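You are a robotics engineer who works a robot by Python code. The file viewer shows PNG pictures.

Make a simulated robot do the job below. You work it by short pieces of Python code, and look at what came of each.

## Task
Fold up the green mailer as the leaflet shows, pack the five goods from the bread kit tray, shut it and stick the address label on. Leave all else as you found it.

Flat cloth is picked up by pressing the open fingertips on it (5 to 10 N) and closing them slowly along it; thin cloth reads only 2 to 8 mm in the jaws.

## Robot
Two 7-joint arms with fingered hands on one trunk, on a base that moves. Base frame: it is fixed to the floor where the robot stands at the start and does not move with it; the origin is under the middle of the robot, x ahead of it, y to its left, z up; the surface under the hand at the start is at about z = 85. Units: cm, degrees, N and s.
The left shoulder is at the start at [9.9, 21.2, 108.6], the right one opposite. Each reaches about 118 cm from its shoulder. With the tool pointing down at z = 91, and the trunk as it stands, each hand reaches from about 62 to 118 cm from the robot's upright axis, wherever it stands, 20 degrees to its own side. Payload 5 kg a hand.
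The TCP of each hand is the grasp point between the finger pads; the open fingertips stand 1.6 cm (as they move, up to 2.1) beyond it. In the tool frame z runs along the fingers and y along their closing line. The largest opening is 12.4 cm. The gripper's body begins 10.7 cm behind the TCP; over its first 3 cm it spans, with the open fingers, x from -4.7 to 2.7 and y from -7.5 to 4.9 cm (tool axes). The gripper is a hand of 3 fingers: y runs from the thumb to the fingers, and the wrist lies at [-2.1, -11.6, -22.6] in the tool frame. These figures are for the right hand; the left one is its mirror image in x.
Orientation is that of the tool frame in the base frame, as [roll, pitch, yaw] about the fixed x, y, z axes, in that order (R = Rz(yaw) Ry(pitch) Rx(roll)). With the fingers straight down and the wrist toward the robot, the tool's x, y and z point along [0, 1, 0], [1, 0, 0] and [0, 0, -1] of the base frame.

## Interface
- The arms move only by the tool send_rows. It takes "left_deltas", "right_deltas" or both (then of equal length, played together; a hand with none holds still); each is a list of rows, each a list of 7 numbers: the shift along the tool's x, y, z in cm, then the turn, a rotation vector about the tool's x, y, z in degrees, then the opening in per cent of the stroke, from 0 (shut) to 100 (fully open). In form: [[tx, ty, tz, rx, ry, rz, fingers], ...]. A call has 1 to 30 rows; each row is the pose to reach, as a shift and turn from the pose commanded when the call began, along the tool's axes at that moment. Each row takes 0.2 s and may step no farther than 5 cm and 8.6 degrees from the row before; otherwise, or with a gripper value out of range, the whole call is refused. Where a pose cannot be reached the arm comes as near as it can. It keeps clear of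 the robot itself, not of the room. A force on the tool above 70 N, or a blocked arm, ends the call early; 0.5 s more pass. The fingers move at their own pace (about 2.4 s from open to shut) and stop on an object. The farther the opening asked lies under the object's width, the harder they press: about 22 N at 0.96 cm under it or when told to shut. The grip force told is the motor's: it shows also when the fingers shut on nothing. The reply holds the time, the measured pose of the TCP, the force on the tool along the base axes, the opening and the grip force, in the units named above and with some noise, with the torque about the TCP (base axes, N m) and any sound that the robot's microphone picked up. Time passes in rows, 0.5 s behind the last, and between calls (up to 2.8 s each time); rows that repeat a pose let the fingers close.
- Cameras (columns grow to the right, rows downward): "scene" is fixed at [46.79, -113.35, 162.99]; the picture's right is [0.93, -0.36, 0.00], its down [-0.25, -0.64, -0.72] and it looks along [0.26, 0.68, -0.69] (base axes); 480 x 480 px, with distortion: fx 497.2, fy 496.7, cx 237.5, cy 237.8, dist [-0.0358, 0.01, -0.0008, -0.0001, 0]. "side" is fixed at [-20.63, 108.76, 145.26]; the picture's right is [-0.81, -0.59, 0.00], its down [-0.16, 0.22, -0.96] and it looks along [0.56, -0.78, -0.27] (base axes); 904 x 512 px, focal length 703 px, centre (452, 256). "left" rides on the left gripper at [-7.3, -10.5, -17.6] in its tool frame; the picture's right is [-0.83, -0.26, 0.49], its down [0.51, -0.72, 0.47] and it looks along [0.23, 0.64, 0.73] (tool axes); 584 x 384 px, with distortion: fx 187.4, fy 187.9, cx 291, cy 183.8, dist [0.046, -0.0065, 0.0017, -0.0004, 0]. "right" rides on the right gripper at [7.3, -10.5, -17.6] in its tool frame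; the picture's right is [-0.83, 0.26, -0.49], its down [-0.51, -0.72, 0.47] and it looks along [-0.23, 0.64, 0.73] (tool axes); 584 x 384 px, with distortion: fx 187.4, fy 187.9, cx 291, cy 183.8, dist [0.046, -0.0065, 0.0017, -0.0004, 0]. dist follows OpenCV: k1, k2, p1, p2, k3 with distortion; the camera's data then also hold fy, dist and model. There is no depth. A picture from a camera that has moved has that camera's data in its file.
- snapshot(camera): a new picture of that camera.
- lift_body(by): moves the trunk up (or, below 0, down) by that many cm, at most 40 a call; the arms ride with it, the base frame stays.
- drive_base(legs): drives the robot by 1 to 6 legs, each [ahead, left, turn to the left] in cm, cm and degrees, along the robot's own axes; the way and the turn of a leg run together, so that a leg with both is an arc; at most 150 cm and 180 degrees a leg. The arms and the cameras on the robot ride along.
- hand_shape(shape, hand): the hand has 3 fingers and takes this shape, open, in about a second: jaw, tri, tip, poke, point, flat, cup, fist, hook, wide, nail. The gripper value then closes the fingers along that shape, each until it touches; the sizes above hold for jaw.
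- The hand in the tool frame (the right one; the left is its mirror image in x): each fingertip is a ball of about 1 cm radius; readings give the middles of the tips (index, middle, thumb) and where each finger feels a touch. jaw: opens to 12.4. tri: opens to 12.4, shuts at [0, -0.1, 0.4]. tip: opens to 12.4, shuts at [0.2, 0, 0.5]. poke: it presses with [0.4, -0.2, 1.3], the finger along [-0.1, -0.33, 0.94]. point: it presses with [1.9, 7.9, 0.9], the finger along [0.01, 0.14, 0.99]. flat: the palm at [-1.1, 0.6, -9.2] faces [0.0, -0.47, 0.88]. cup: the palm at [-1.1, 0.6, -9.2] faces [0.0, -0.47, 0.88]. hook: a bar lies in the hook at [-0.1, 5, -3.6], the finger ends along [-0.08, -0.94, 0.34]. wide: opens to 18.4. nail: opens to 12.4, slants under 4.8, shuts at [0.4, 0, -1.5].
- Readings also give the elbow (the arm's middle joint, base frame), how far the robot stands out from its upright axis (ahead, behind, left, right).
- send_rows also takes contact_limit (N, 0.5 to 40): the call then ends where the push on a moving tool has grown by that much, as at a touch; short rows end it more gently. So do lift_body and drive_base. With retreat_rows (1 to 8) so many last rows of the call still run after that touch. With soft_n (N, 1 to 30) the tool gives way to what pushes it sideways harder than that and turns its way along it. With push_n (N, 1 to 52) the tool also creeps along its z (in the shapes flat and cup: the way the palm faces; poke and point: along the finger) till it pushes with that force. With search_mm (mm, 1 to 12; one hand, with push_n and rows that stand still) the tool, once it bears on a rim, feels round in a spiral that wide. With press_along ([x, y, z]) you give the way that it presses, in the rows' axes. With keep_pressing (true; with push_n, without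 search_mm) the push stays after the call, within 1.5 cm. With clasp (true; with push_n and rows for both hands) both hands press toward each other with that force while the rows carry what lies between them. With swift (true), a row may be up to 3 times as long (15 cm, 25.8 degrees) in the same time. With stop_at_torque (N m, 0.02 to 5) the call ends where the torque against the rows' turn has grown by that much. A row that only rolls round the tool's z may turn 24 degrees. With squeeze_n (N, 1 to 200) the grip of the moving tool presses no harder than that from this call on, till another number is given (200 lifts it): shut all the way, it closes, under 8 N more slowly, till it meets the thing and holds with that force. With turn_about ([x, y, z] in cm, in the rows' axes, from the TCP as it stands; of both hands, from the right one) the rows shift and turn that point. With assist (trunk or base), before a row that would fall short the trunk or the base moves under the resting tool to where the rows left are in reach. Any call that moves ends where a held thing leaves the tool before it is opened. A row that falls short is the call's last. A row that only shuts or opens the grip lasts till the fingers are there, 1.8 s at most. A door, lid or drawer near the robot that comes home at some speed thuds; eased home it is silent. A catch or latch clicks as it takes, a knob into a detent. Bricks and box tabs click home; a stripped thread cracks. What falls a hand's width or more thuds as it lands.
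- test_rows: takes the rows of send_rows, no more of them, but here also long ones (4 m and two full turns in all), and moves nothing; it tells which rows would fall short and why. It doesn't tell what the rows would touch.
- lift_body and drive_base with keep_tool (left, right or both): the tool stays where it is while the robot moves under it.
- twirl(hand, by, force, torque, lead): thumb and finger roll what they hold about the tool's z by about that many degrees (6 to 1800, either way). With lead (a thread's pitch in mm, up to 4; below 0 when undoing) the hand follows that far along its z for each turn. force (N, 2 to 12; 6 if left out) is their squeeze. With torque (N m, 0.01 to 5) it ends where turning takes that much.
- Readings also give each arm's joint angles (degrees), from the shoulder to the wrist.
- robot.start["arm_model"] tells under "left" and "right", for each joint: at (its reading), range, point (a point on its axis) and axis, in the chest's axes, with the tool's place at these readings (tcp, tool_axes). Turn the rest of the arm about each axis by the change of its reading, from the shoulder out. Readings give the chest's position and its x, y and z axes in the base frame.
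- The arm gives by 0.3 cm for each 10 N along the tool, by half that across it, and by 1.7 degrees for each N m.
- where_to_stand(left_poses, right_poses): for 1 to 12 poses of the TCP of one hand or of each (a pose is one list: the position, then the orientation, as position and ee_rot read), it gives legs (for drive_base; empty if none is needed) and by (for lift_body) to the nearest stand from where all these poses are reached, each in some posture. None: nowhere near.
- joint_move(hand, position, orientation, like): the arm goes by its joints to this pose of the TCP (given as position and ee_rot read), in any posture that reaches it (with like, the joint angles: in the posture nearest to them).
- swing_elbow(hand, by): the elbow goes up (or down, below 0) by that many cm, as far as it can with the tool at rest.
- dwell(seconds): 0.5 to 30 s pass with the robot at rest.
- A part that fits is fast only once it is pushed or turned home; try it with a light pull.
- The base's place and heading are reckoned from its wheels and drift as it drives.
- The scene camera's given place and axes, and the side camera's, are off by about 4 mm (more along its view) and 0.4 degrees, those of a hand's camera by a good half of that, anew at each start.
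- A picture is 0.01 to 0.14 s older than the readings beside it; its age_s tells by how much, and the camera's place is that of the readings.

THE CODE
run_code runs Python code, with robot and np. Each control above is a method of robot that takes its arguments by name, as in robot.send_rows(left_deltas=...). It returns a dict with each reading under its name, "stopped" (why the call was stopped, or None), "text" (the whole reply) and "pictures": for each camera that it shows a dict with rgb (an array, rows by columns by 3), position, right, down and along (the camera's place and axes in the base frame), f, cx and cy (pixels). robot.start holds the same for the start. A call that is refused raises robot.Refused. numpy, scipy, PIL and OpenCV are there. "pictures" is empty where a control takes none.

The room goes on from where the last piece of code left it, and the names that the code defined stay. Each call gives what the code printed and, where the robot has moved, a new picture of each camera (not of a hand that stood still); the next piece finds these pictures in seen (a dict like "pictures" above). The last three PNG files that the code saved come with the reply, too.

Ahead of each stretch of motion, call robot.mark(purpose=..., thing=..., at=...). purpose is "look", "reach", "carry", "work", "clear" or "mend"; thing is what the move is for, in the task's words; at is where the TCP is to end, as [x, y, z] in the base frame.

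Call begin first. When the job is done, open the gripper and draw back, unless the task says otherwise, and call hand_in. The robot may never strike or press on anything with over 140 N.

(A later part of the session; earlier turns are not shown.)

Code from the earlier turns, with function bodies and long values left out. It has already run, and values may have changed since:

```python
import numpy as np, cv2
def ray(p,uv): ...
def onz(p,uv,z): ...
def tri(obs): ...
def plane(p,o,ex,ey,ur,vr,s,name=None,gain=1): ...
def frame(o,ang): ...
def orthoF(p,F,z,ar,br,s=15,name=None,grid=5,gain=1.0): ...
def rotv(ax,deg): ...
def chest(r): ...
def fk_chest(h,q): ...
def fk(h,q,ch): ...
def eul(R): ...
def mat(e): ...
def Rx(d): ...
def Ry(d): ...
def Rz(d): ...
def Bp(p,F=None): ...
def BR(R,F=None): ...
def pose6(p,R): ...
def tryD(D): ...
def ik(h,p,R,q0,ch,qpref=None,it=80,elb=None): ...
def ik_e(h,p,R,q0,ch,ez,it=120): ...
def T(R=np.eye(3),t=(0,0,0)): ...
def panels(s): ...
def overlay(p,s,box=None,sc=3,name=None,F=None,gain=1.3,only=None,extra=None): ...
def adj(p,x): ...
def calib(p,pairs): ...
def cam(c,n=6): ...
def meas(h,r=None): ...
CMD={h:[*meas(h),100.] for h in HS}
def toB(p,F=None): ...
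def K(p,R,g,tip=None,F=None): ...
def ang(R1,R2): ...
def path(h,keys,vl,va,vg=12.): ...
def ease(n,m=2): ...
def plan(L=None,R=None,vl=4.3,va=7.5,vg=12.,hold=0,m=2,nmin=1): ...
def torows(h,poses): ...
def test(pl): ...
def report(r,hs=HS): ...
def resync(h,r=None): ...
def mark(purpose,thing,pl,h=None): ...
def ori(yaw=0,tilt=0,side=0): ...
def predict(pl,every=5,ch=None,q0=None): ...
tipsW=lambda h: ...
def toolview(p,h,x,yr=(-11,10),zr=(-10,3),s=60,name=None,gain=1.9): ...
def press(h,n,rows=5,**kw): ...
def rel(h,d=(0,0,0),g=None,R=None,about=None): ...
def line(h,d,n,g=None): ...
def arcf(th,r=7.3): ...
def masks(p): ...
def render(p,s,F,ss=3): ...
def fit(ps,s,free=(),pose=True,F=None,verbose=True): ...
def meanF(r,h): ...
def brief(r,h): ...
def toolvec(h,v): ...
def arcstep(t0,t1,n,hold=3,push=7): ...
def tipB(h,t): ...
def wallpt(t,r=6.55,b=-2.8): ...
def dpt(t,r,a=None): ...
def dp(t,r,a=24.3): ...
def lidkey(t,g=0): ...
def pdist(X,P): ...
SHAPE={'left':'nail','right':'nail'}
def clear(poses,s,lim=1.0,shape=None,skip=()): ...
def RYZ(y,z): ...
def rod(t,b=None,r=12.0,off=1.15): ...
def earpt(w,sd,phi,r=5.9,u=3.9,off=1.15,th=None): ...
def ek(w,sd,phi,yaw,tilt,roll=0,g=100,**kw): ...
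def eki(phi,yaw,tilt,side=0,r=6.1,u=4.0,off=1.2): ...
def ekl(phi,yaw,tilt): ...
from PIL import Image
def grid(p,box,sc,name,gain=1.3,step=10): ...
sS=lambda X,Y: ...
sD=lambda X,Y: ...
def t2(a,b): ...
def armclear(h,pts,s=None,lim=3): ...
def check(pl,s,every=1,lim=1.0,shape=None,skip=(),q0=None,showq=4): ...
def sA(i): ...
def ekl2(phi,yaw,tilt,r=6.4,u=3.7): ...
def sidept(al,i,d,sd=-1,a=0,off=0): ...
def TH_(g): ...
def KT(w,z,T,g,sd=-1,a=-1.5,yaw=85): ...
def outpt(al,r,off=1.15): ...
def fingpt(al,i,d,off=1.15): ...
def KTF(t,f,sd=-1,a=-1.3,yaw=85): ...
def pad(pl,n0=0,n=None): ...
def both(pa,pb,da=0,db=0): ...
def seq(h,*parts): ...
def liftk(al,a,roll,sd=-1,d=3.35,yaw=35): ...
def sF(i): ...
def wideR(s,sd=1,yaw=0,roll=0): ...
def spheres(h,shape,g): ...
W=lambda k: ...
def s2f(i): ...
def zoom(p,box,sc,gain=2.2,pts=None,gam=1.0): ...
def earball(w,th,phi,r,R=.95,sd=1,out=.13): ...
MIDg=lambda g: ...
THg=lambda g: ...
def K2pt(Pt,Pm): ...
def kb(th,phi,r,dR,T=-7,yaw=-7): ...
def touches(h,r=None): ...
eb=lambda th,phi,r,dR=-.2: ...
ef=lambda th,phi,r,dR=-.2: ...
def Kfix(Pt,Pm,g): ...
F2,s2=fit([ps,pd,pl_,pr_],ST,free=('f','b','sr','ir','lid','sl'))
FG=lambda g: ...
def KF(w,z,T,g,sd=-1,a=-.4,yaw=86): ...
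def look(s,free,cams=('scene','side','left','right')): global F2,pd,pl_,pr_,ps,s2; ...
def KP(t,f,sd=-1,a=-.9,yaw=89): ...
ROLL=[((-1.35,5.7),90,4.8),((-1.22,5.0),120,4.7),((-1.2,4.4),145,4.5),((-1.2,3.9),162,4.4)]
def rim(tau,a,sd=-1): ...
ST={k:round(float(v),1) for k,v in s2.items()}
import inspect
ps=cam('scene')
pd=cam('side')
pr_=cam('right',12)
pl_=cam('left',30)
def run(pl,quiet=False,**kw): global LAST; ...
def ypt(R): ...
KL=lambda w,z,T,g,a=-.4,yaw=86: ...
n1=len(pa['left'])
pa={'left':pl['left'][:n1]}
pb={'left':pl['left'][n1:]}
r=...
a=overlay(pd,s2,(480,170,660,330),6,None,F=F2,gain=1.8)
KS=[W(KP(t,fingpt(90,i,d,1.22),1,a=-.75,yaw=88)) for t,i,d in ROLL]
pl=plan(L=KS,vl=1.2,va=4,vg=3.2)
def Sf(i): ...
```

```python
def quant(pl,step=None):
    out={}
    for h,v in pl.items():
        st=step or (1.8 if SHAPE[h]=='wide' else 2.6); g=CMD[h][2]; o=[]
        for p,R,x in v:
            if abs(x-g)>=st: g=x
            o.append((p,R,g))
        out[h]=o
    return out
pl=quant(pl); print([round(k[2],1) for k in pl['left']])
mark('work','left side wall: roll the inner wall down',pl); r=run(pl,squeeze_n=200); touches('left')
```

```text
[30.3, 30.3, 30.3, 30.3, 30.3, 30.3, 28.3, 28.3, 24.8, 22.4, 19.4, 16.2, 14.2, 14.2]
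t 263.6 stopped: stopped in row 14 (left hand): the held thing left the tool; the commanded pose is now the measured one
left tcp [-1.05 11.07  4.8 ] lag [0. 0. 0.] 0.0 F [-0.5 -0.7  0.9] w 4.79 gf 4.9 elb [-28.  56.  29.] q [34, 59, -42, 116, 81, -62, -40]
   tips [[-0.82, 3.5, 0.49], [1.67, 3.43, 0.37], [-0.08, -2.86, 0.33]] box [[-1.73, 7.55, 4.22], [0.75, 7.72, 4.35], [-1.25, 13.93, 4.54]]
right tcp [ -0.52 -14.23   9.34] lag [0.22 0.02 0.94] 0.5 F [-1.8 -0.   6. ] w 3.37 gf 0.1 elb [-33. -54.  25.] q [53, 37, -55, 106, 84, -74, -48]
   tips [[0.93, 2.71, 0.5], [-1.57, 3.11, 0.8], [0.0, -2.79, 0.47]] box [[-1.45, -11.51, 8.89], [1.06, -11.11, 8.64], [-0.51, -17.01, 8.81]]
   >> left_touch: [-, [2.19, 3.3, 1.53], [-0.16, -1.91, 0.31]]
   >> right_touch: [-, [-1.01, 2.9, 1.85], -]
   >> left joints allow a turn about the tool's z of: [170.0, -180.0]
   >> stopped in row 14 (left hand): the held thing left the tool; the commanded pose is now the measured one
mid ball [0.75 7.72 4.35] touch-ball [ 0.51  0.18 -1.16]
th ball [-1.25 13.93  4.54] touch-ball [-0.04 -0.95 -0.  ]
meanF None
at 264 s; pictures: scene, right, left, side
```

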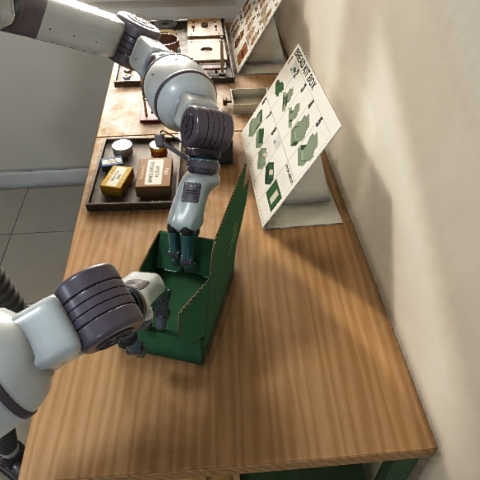

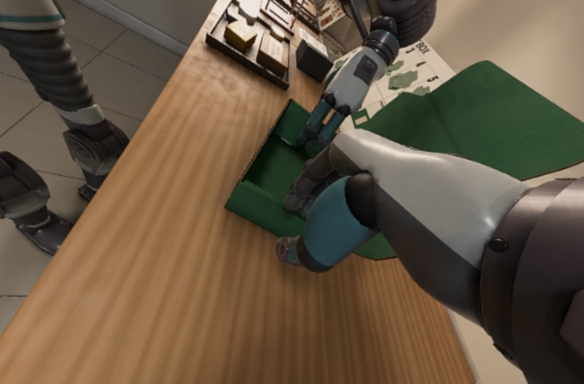

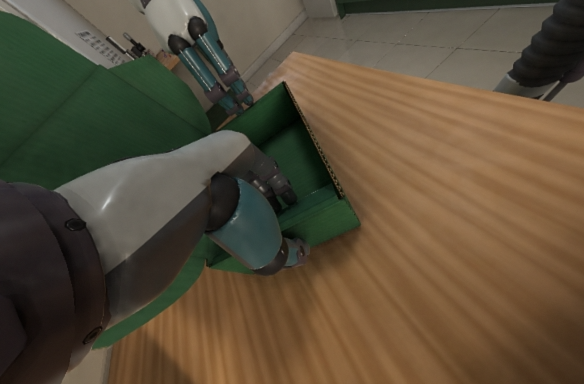

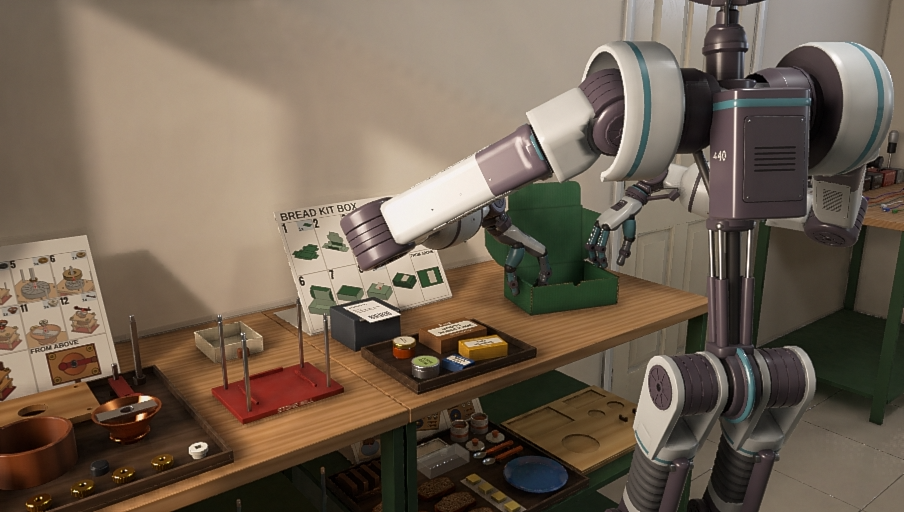

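```python
ST.update(il=140)
look(ST,['f','b','lid','sl','il','dr'])
a=overlay(pd,s2,(480,170,660,330),6,None,F=F2,gain=1.8); Image.fromarray(a).save('a.png')
overlay(pl_,s2,(150,40,400,300),4,'b.png',F=F2,gain=2.2)
overlay(pr_,s2,(180,30,480,300),3,'c.png',F=F2,gain=1.8)
```

```text
shift [0.32 0.37] turn -0.54 {'f': np.float64(89.2), 'b': np.float64(93.5), 'lid': np.float64(-11.8), 'sl': np.float64(90.7), 'il': np.float64(135.2), 'dr': np.float64(25.9)} cost 4884
at 264 s; pictures: a.png, b.png, c.png
```

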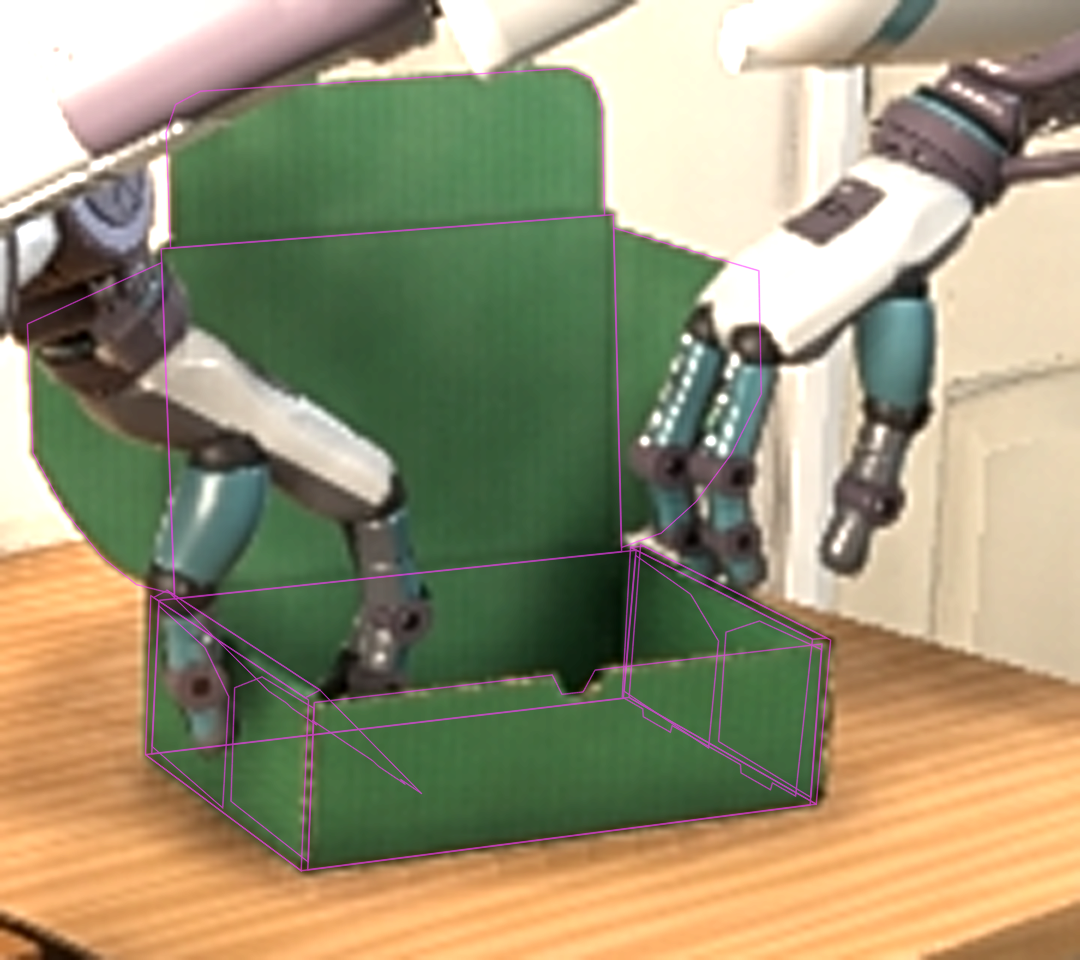

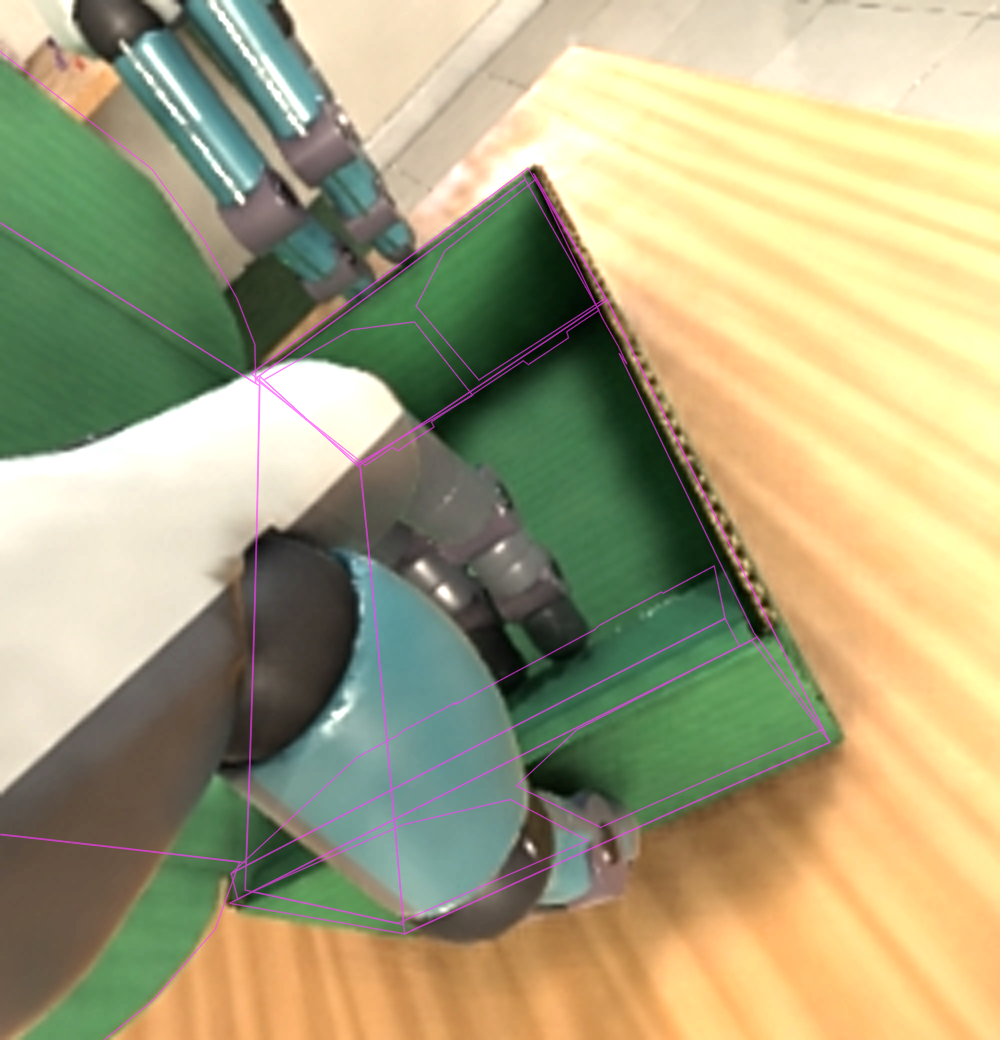

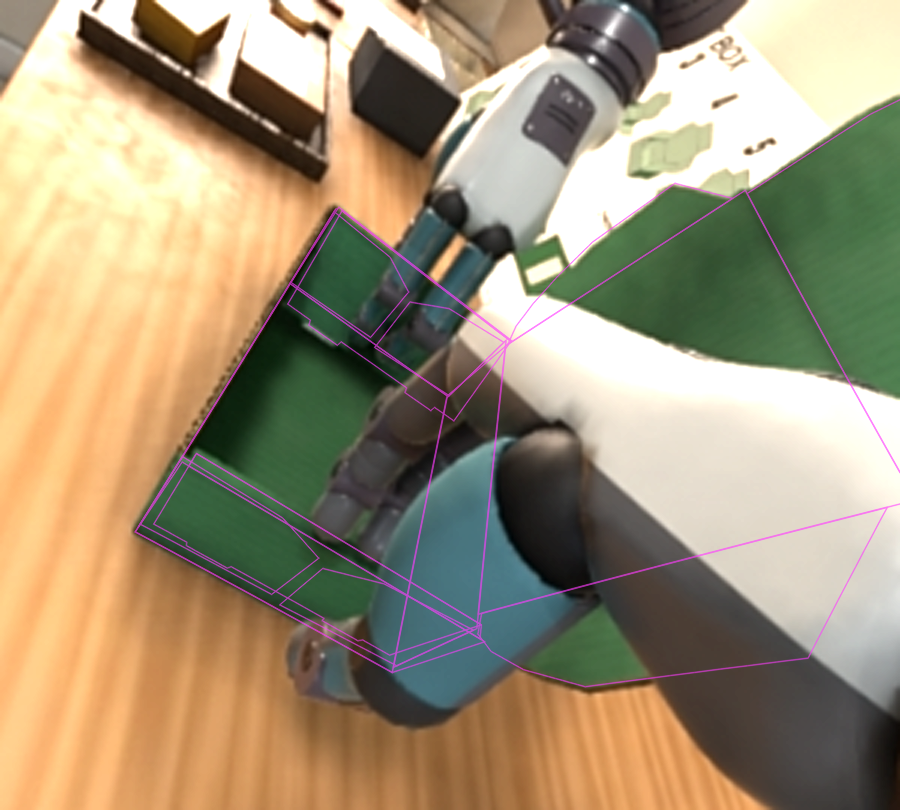

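```python
ST.update(b=90,f=90.5,il=137,lid=-9)
F2,s2=fit([ps,pd,pl_,pr_],ST,free=['lid','sl','il'])
FB=F2; ST=s2
print(toB(CMD['left'][0]),ypt(CMD['left'][1]),CMD['left'][2])
CMD['left'][2]=26.
KS=[W(K((-1.15,11.15,4.55),ori(-88,2),24)),W(K((-1.15,11.6,4.4),ori(-88.5,5),10)),K((-1.15,11.85,4.45),ori(-89,9),0)]
pl=plan(L=KS,vl=.5,va=2,vg=3.6,hold=3)
for k in pl['left']: print(toB(k[0]).round(2),np.round(ypt(k[1]),1),round(k[2],1))
mark('work','left side wall: press the inner wall out against the ears',pl); r=run(pl,squeeze_n=200); touches('left')
```

```text
shift [0.25 0.4 ] turn -0.54 {'lid': np.float64(-7.1), 'sl': np.float64(90.4), 'il': np.float64(133.8)} cost 4917
[-1.4046993  10.65493193  4.8       ] (np.float64(-87.15458605806762), np.float64(1.400000000000054)) 14.155107661461134
[-1.36 10.71  4.77] [-87.3   1. ] 24.9
[-1.28 10.83  4.7 ] [-87.5   0.2] 22.7
[-1.18 11.    4.62] [-87.8   0.9] 19.3
[-1.15 11.16  4.55] [-88.    2.1] 16.0
[-1.15 11.33  4.48] [-88.2   3.1] 12.6
[-1.15 11.49  4.42] [-88.4   4.1] 9.3
[-1.15 11.63  4.4 ] [-88.6   5.4] 5.9
[-1.15 11.76  4.41] [-88.8   7.2] 2.7
[-1.15 11.82  4.44] [-88.9   8.4] 0.9
[-1.15 11.85  4.45] [-89.   9.] 0.0
[-1.15 11.85  4.45] [-89.   9.] 0.0
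[-1.15 11.85  4.45] [-89.   9.] 0.0
[-1.15 11.85  4.45] [-89.   9.] 0.0
t 267.0 stopped: None
left tcp [-1.16 11.93  4.12] lag [-0.01  0.08 -0.33] 0.3 F [-0.9  1.2  0.5] w 3.03 gf 15.5 elb [-32.  57.  29.] q [28, 62, -37, 112, 95, -55, -55]
   tips [[-0.77, 2.48, 0.4], [1.5, 2.53, 0.42], [-0.07, -1.82, 0.17]] box [[-1.89, 9.41, 4.12], [0.38, 9.39, 4.09], [-1.27, 13.7, 3.67]]
right tcp [ -0.56 -14.56   9.16] lag [0.29 0.11 0.76] 0.1 F [ 0.5 -2.1  0. ] w 3.45 gf 0.1 elb [-32. -55.  25.] q [53, 37, -55, 106, 84, -74, -48]
   tips [[0.82, 2.47, 0.46], [-1.58, 2.72, 0.58], [0.0, -2.79, 0.47]] box [[-1.4, -12.09, 8.73], [1.0, -11.81, 8.64], [-0.53, -17.34, 8.65]]
   >> left_mean force: [0.32, 0.63, 0.42]
   >> left_touch: [[-0.82, 1.69, 0.54], [1.47, 1.71, 0.67], [-0.14, -0.85, 0.4]]
   >> right_mean force: [-0.44, -0.2, 0.22]
   >> right_touch: [[1.36, 2.6, 1.66], -, -]
   >> left joints allow a turn about the tool's z of: [160.0, -140.0]
idx ball [-1.89  9.41  4.12] touch-ball [-0.06  0.76 -0.26]
mid ball [0.38 9.39 4.09] touch-ball [-0.04  0.77 -0.38]
th ball [-1.27 13.7   3.67] touch-ball [-0.05 -1.   -0.08]
meanF [-0.09  0.7   0.42]
at 267 s; pictures: scene, right, left, side
```

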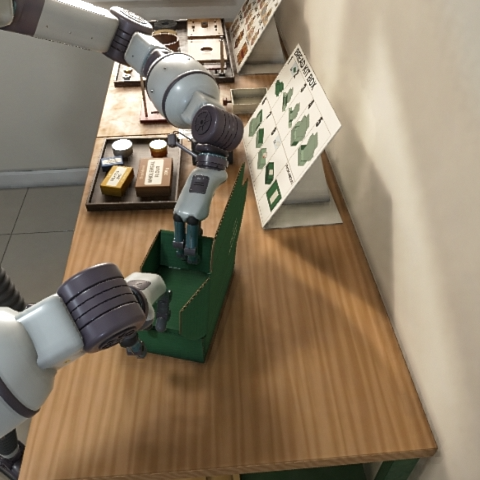

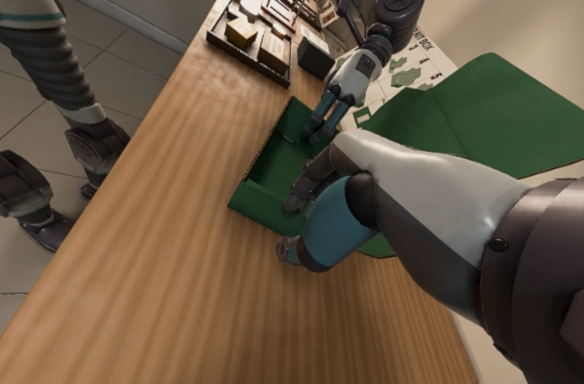

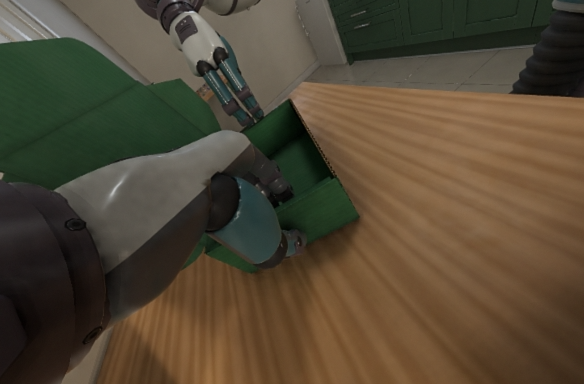

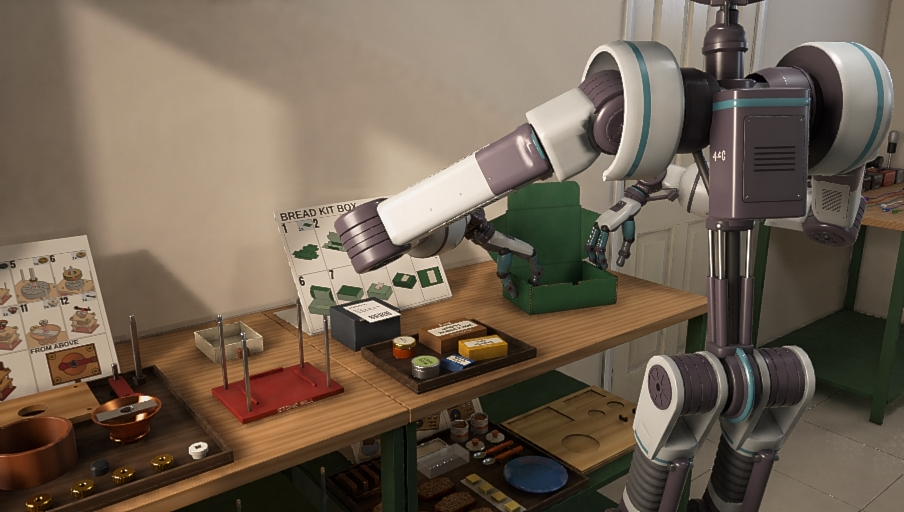

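```python
ST.update(il=165)
look(ST,['lid','sl','il'])
a=overlay(pd,s2,(480,170,660,330),6,None,F=F2,gain=1.8); Image.fromarray(a).save('a.png')
Image.fromarray(zoom(pl_,(190,80,390,290),5,2.6)).save('b.png')
Image.fromarray(zoom(pr_,(240,70,380,200),7,2.6)).save('c.png')
```

```text
shift [ 0.07 -0.05] turn 0.65 {'lid': np.float64(-6.1), 'sl': np.float64(89.1), 'il': np.float64(165.0)} cost 3093
at 267 s; pictures: a.png, b.png, c.png
```

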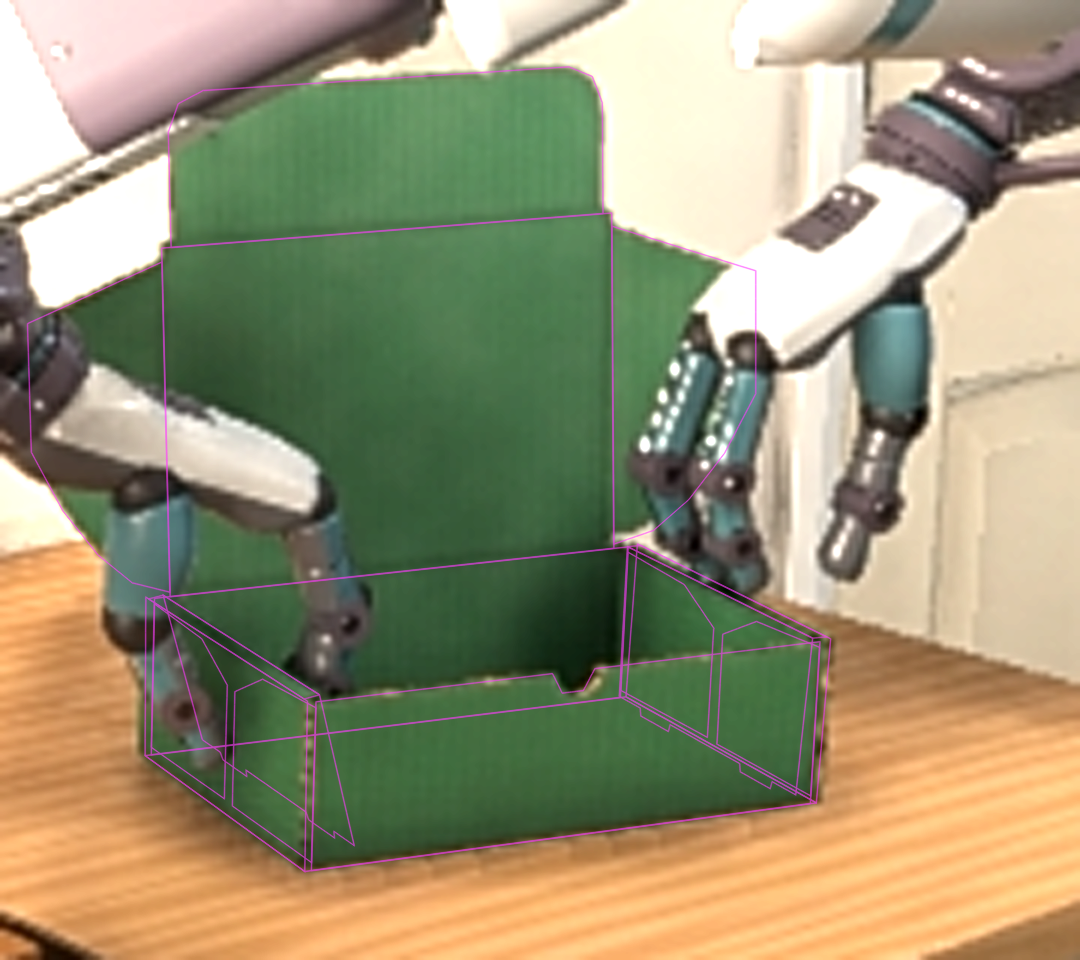

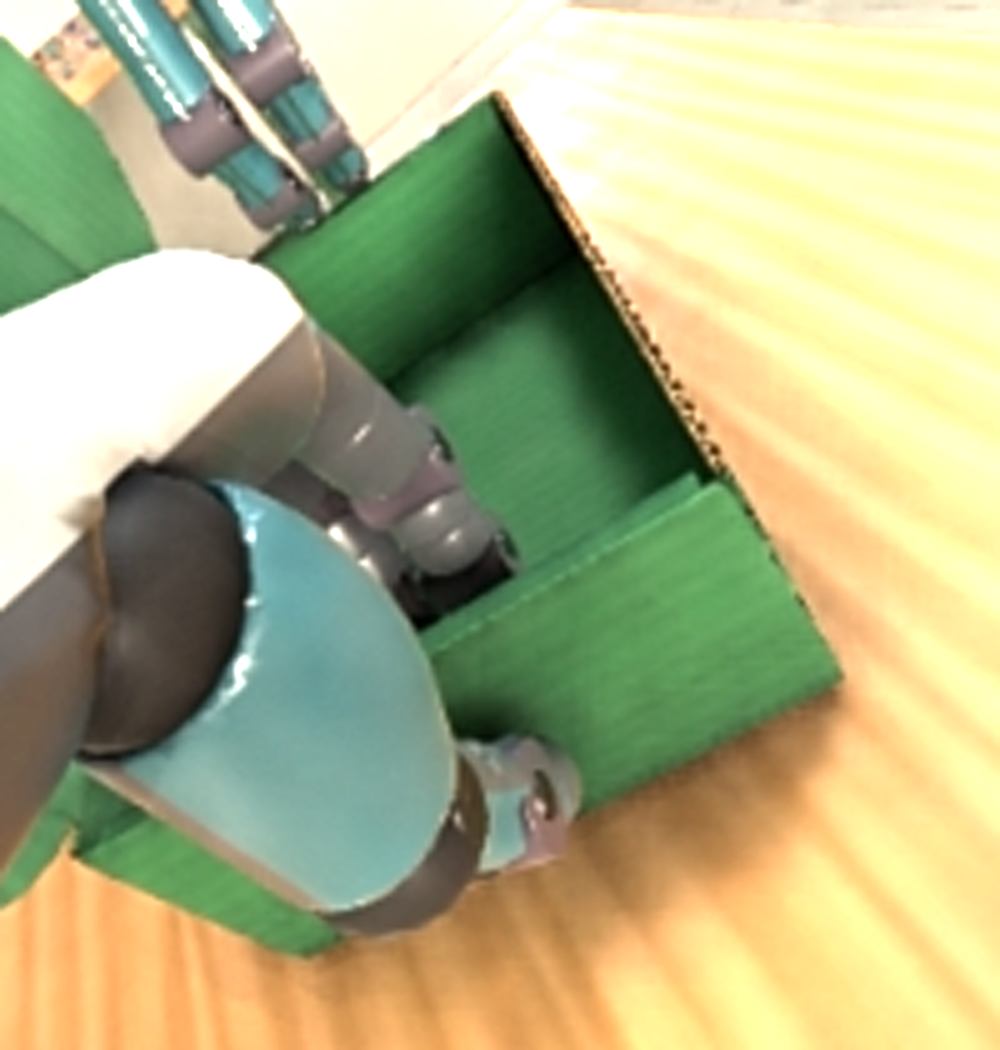

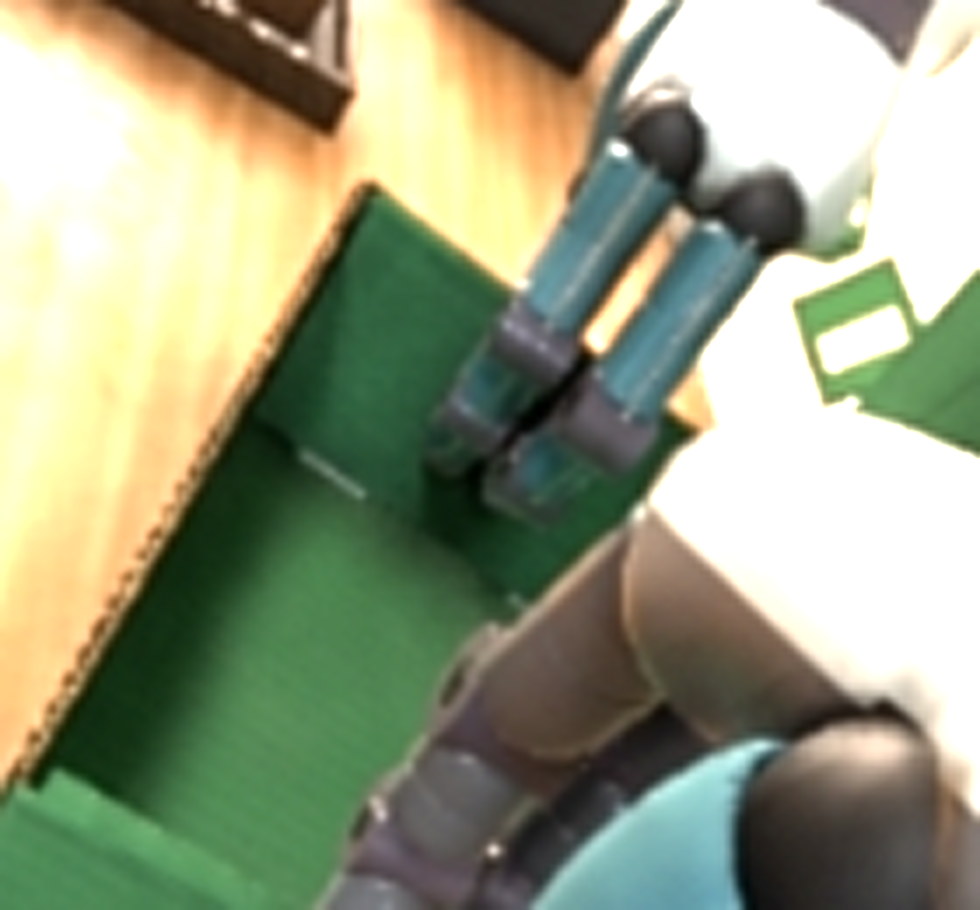

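```python
FB=F2; ST=s2; resync('left'); resync('right')
p0=toB(CMD['left'][0]); print(p0,ypt(CMD['left'][1]))
y0,t0=ypt(CMD['left'][1])
th=np.array([0,-.85,.35])
pt=toB(CMD['left'][0]+CMD['left'][1]@th); print(pt)
KS=[K(pt+[0,.15,0],ori(y0,t0+5),0,tip=th),K(pt+[0,.35,0],ori(y0,t0+10),0,tip=th)]
pl=plan(L=KS,vl=.3,va=2,hold=2)
mark('work','left side wall: press the inner wall out against the ears',pl); r=run(pl); touches('left')
```

```text
[-1.10047462 11.99252605  4.12      ] (np.float64(-89.65950704835541), np.float64(9.00495744342199))
[-1.10699375 12.777286    3.64134635]
t 270.3 stopped: None
left tcp [-1.19 12.15  4.54] lag [-0.09 -0.29  0.29] 0.2 F [ 0.5  0.5 -0.6] w 2.09 gf 22.1 elb [-33.  58.  29.] q [21, 62, -31, 109, 108, -52, -68]
   tips [[-0.85, 2.12, 0.4], [1.52, 2.1, 0.49], [-0.12, -1.2, 0.1]] box [[-2.03, 10.01, 4.85], [0.34, 10.01, 4.76], [-1.32, 13.25, 4.06]]
right tcp [ -0.9  -14.61   9.26] lag [-0.09 -0.13  0.1 ] 0.3 F [ 1.1 -1.4  4.1] w 3.45 gf 0.0 elb [-33. -54.  25.] q [53, 37, -55, 106, 84, -74, -48]
   tips [[0.95, 2.76, 0.52], [-1.58, 2.72, 0.58], [0.0, -2.79, 0.47]] box [[-1.84, -11.83, 8.78], [0.69, -11.88, 8.76], [-0.9, -17.38, 8.73]]
   >> left_mean force: [0.56, 0.69, 0.06]
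   >> left_touch: [[-0.77, 1.38, 0.38], [1.41, 1.39, 0.35], [-0.2, -0.35, 0.39]]
   >> right_mean force: [-0.07, -0.74, 4.5]
   >> right_touch: [[1.29, 2.76, 1.66], -, -]
   >> left joints allow a turn about the tool's z of: [150.0, -30.0]
idx ball [-2.03 10.01  4.85] touch-ball [ 0.08  0.71 -0.22]
mid ball [ 0.34 10.01  4.76] touch-ball [-0.11  0.72 -0.1 ]
th ball [-1.32 13.25  4.06] touch-ball [-0.08 -0.9   0.  ]
meanF [0.08 0.88 0.06]
at 270 s; pictures: scene, left, side
```

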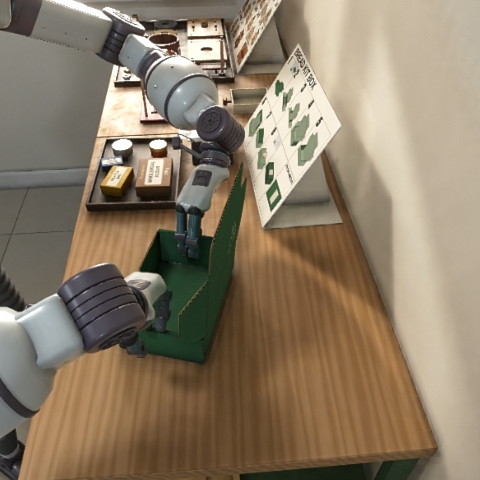

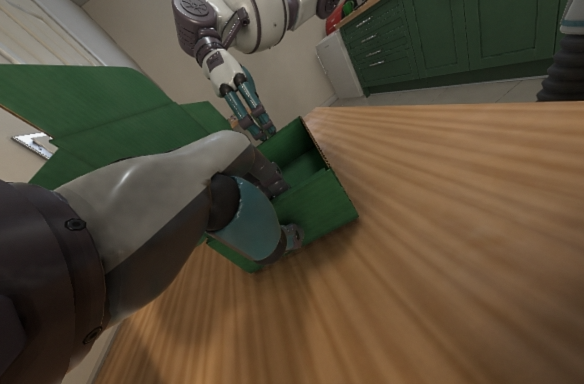

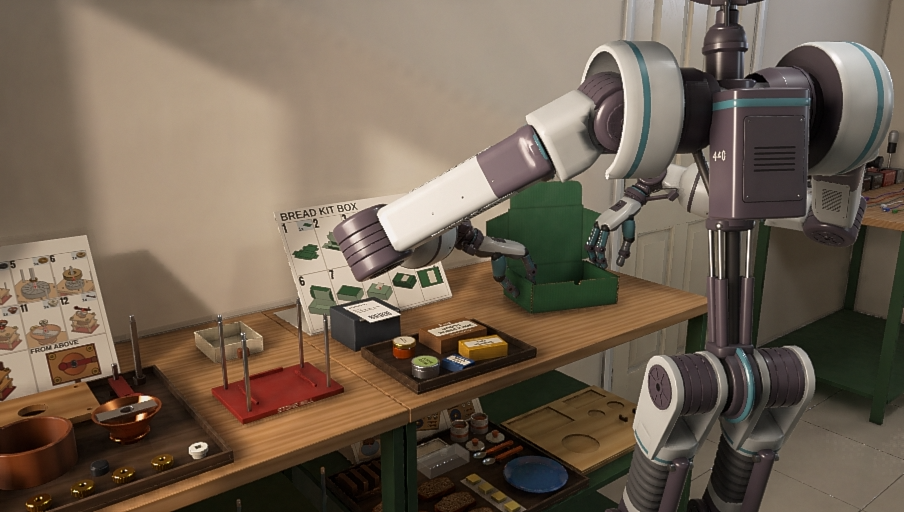

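```python
ST.update(il=172)
look(ST,['lid','sl'])
Image.fromarray(zoom(pl_,(200,90,380,290),5,2.6)).save('b.png')
pr_=cam('right',30)
Image.fromarray(zoom(pr_,(250,80,360,180),9,3.0)).save('c.png')
Image.fromarray(zoom(cam('scene',30),(140,215,240,305),10,2.8,pts=[(a,b,.3) for a in (-5.5,-2.9,2.9,5.5) for b in (11.35,)])).save('a.png')
```

```text
shift [-0.01 -0.22] turn 0.64 {'lid': np.float64(-5.4), 'sl': np.float64(84.1)} cost 3485
at 270 s; pictures: b.png, c.png, a.png
```

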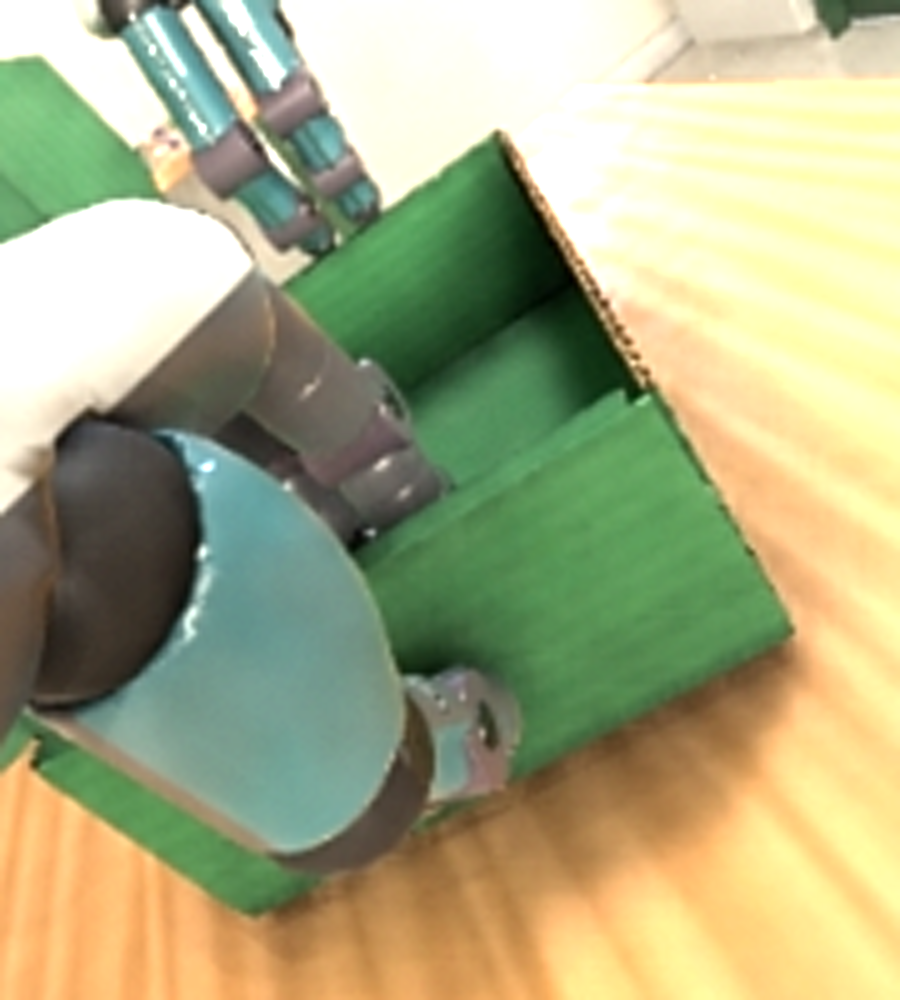

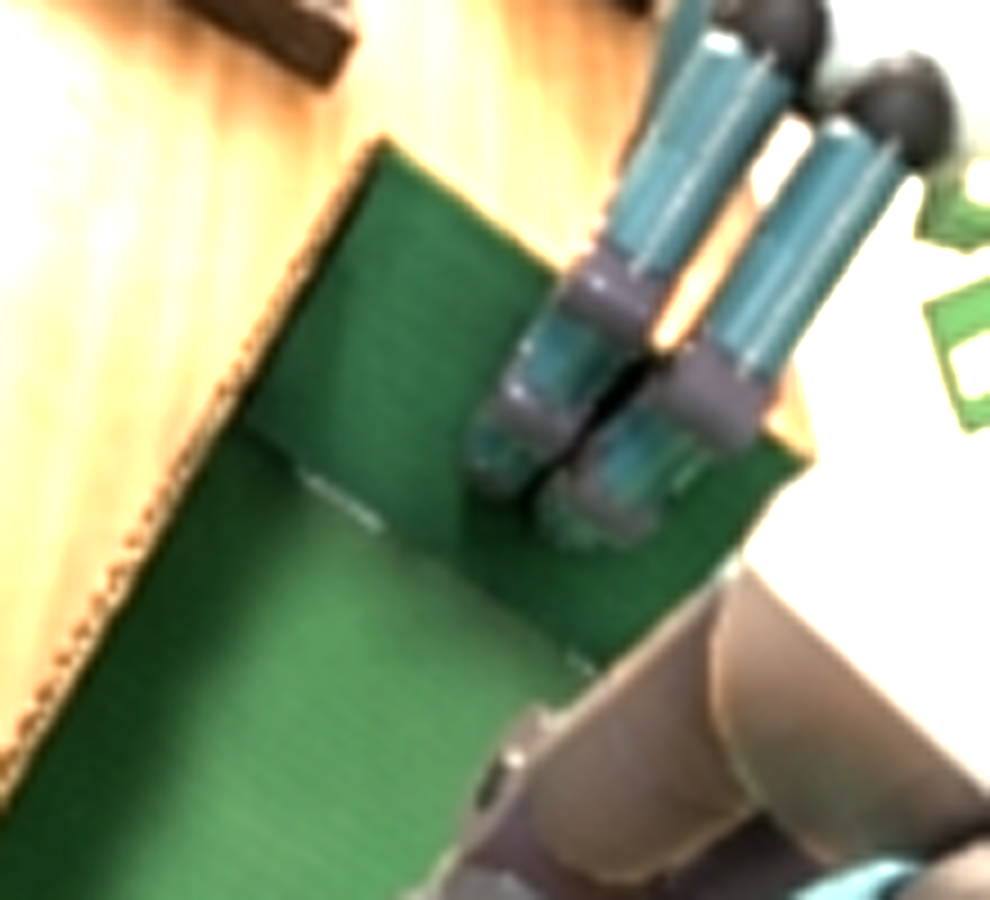

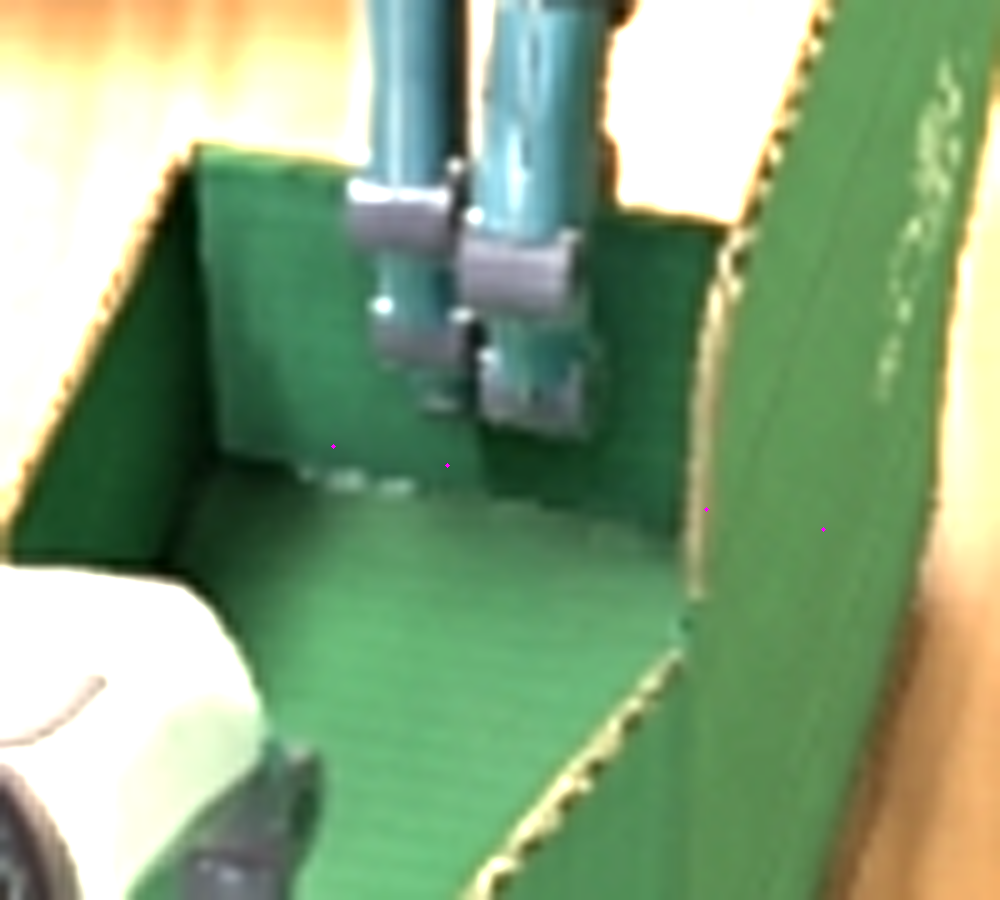

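```python
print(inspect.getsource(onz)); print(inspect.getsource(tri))
def tb(X,F): return (F['R'].T@(np.asarray(X)-F['o'])).round(2)
ps=cam('scene',30)
for nm,p,uv in [('scene tab front end',ps,(140+30.5-.45,215+47.3-.45)),('scene tab back end',ps,(140+41.5-.45,215+48.8-.45)),('right tab front',pr_,(250+305/9-.45,80+478/9-.45)),('right tab back',pr_,(250+385/9-.45,80+528/9-.45))]:
    print(nm,[tb(onz(p,uv,85+z),F2).tolist() for z in (.3,.45,.6)])
print('tri',tb(tri([(ps,(170.05,261.85)),(pr_,(250+305/9-.45,80+478/9-.45))])[0] if False else 0*F2['o'],F2))
overlay(pl_,s2,(200,90,380,290),5,'b.png',F=F2,gain=2.4,only=('f','sl','tl','il','base'))
overlay(pr_,s2,(250,80,360,180),9,'c.png',F=F2,gain=2.8,only=('f','sl','tl','il','base'))
overlay(pd,s2,(490,250,570,325),12,'a.png',F=F2,gain=2.0,only=('f','sl','tl'))
```

```text
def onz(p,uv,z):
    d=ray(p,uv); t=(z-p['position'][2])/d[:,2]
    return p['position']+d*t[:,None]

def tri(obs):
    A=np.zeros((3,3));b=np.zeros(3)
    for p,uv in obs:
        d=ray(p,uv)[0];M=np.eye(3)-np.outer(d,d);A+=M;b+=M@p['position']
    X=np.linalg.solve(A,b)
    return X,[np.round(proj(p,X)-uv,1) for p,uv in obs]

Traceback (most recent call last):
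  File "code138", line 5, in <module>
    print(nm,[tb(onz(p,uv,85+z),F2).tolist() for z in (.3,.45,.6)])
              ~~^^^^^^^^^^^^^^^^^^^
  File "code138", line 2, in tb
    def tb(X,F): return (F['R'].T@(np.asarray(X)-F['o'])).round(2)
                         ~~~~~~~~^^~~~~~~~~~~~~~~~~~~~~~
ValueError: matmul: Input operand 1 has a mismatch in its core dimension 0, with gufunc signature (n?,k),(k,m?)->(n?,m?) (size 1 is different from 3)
at 270 s; pictures: none, as the robot has not moved
```

```python
def tb(X,F=None): F=F or FB; return ((np.asarray(X).reshape(3)-F['o'])@F['R']).round(2)
for nm,p,uv in [('scene tab front end',ps,(140+30.5-.45,215+47.3-.45)),('scene tab back end',ps,(140+41.5-.45,215+48.8-.45)),('right tab front',pr_,(250+305/9-.45,80+478/9-.45)),('right tab back',pr_,(250+385/9-.45,80+528/9-.45))]:
    print(nm,[tb(onz(p,uv,85+z),F2).tolist() for z in (.3,.45,.6)])
X,e=tri([(ps,(170.05,261.85)),(pr_,(250+305/9-.45,80+478/9-.45))]); print(tb(X,F2),e)
overlay(pl_,s2,(200,90,380,290),5,'b.png',F=F2,gain=2.4,only=('f','sl','tl','il','base'))
overlay(pr_,s2,(250,80,360,180),9,'c.png',F=F2,gain=2.8,only=('f','sl','tl','il','base'))
overlay(pd,s2,(490,250,570,325),12,'a.png',F=F2,gain=2.0,only=('f','sl','tl'))
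```

```text
scene tab front end [[-5.69, 10.72, 0.3], [-5.63, 10.59, 0.45], [-5.57, 10.45, 0.6]]
scene tab back end [[-3.24, 10.81, 0.3], [-3.18, 10.67, 0.45], [-3.13, 10.53, 0.6]]
right tab front [[-5.29, 11.04, 0.3], [-5.31, 10.84, 0.45], [-5.32, 10.63, 0.6]]
right tab back [[-2.86, 11.23, 0.3], [-2.9, 11.02, 0.45], [-2.93, 10.81, 0.6]]
[-5.39 10.04  1.04] [array([0., 0.]), array([ 0. , -0.1])]
at 270 s; pictures: b.png, c.png, a.png
```

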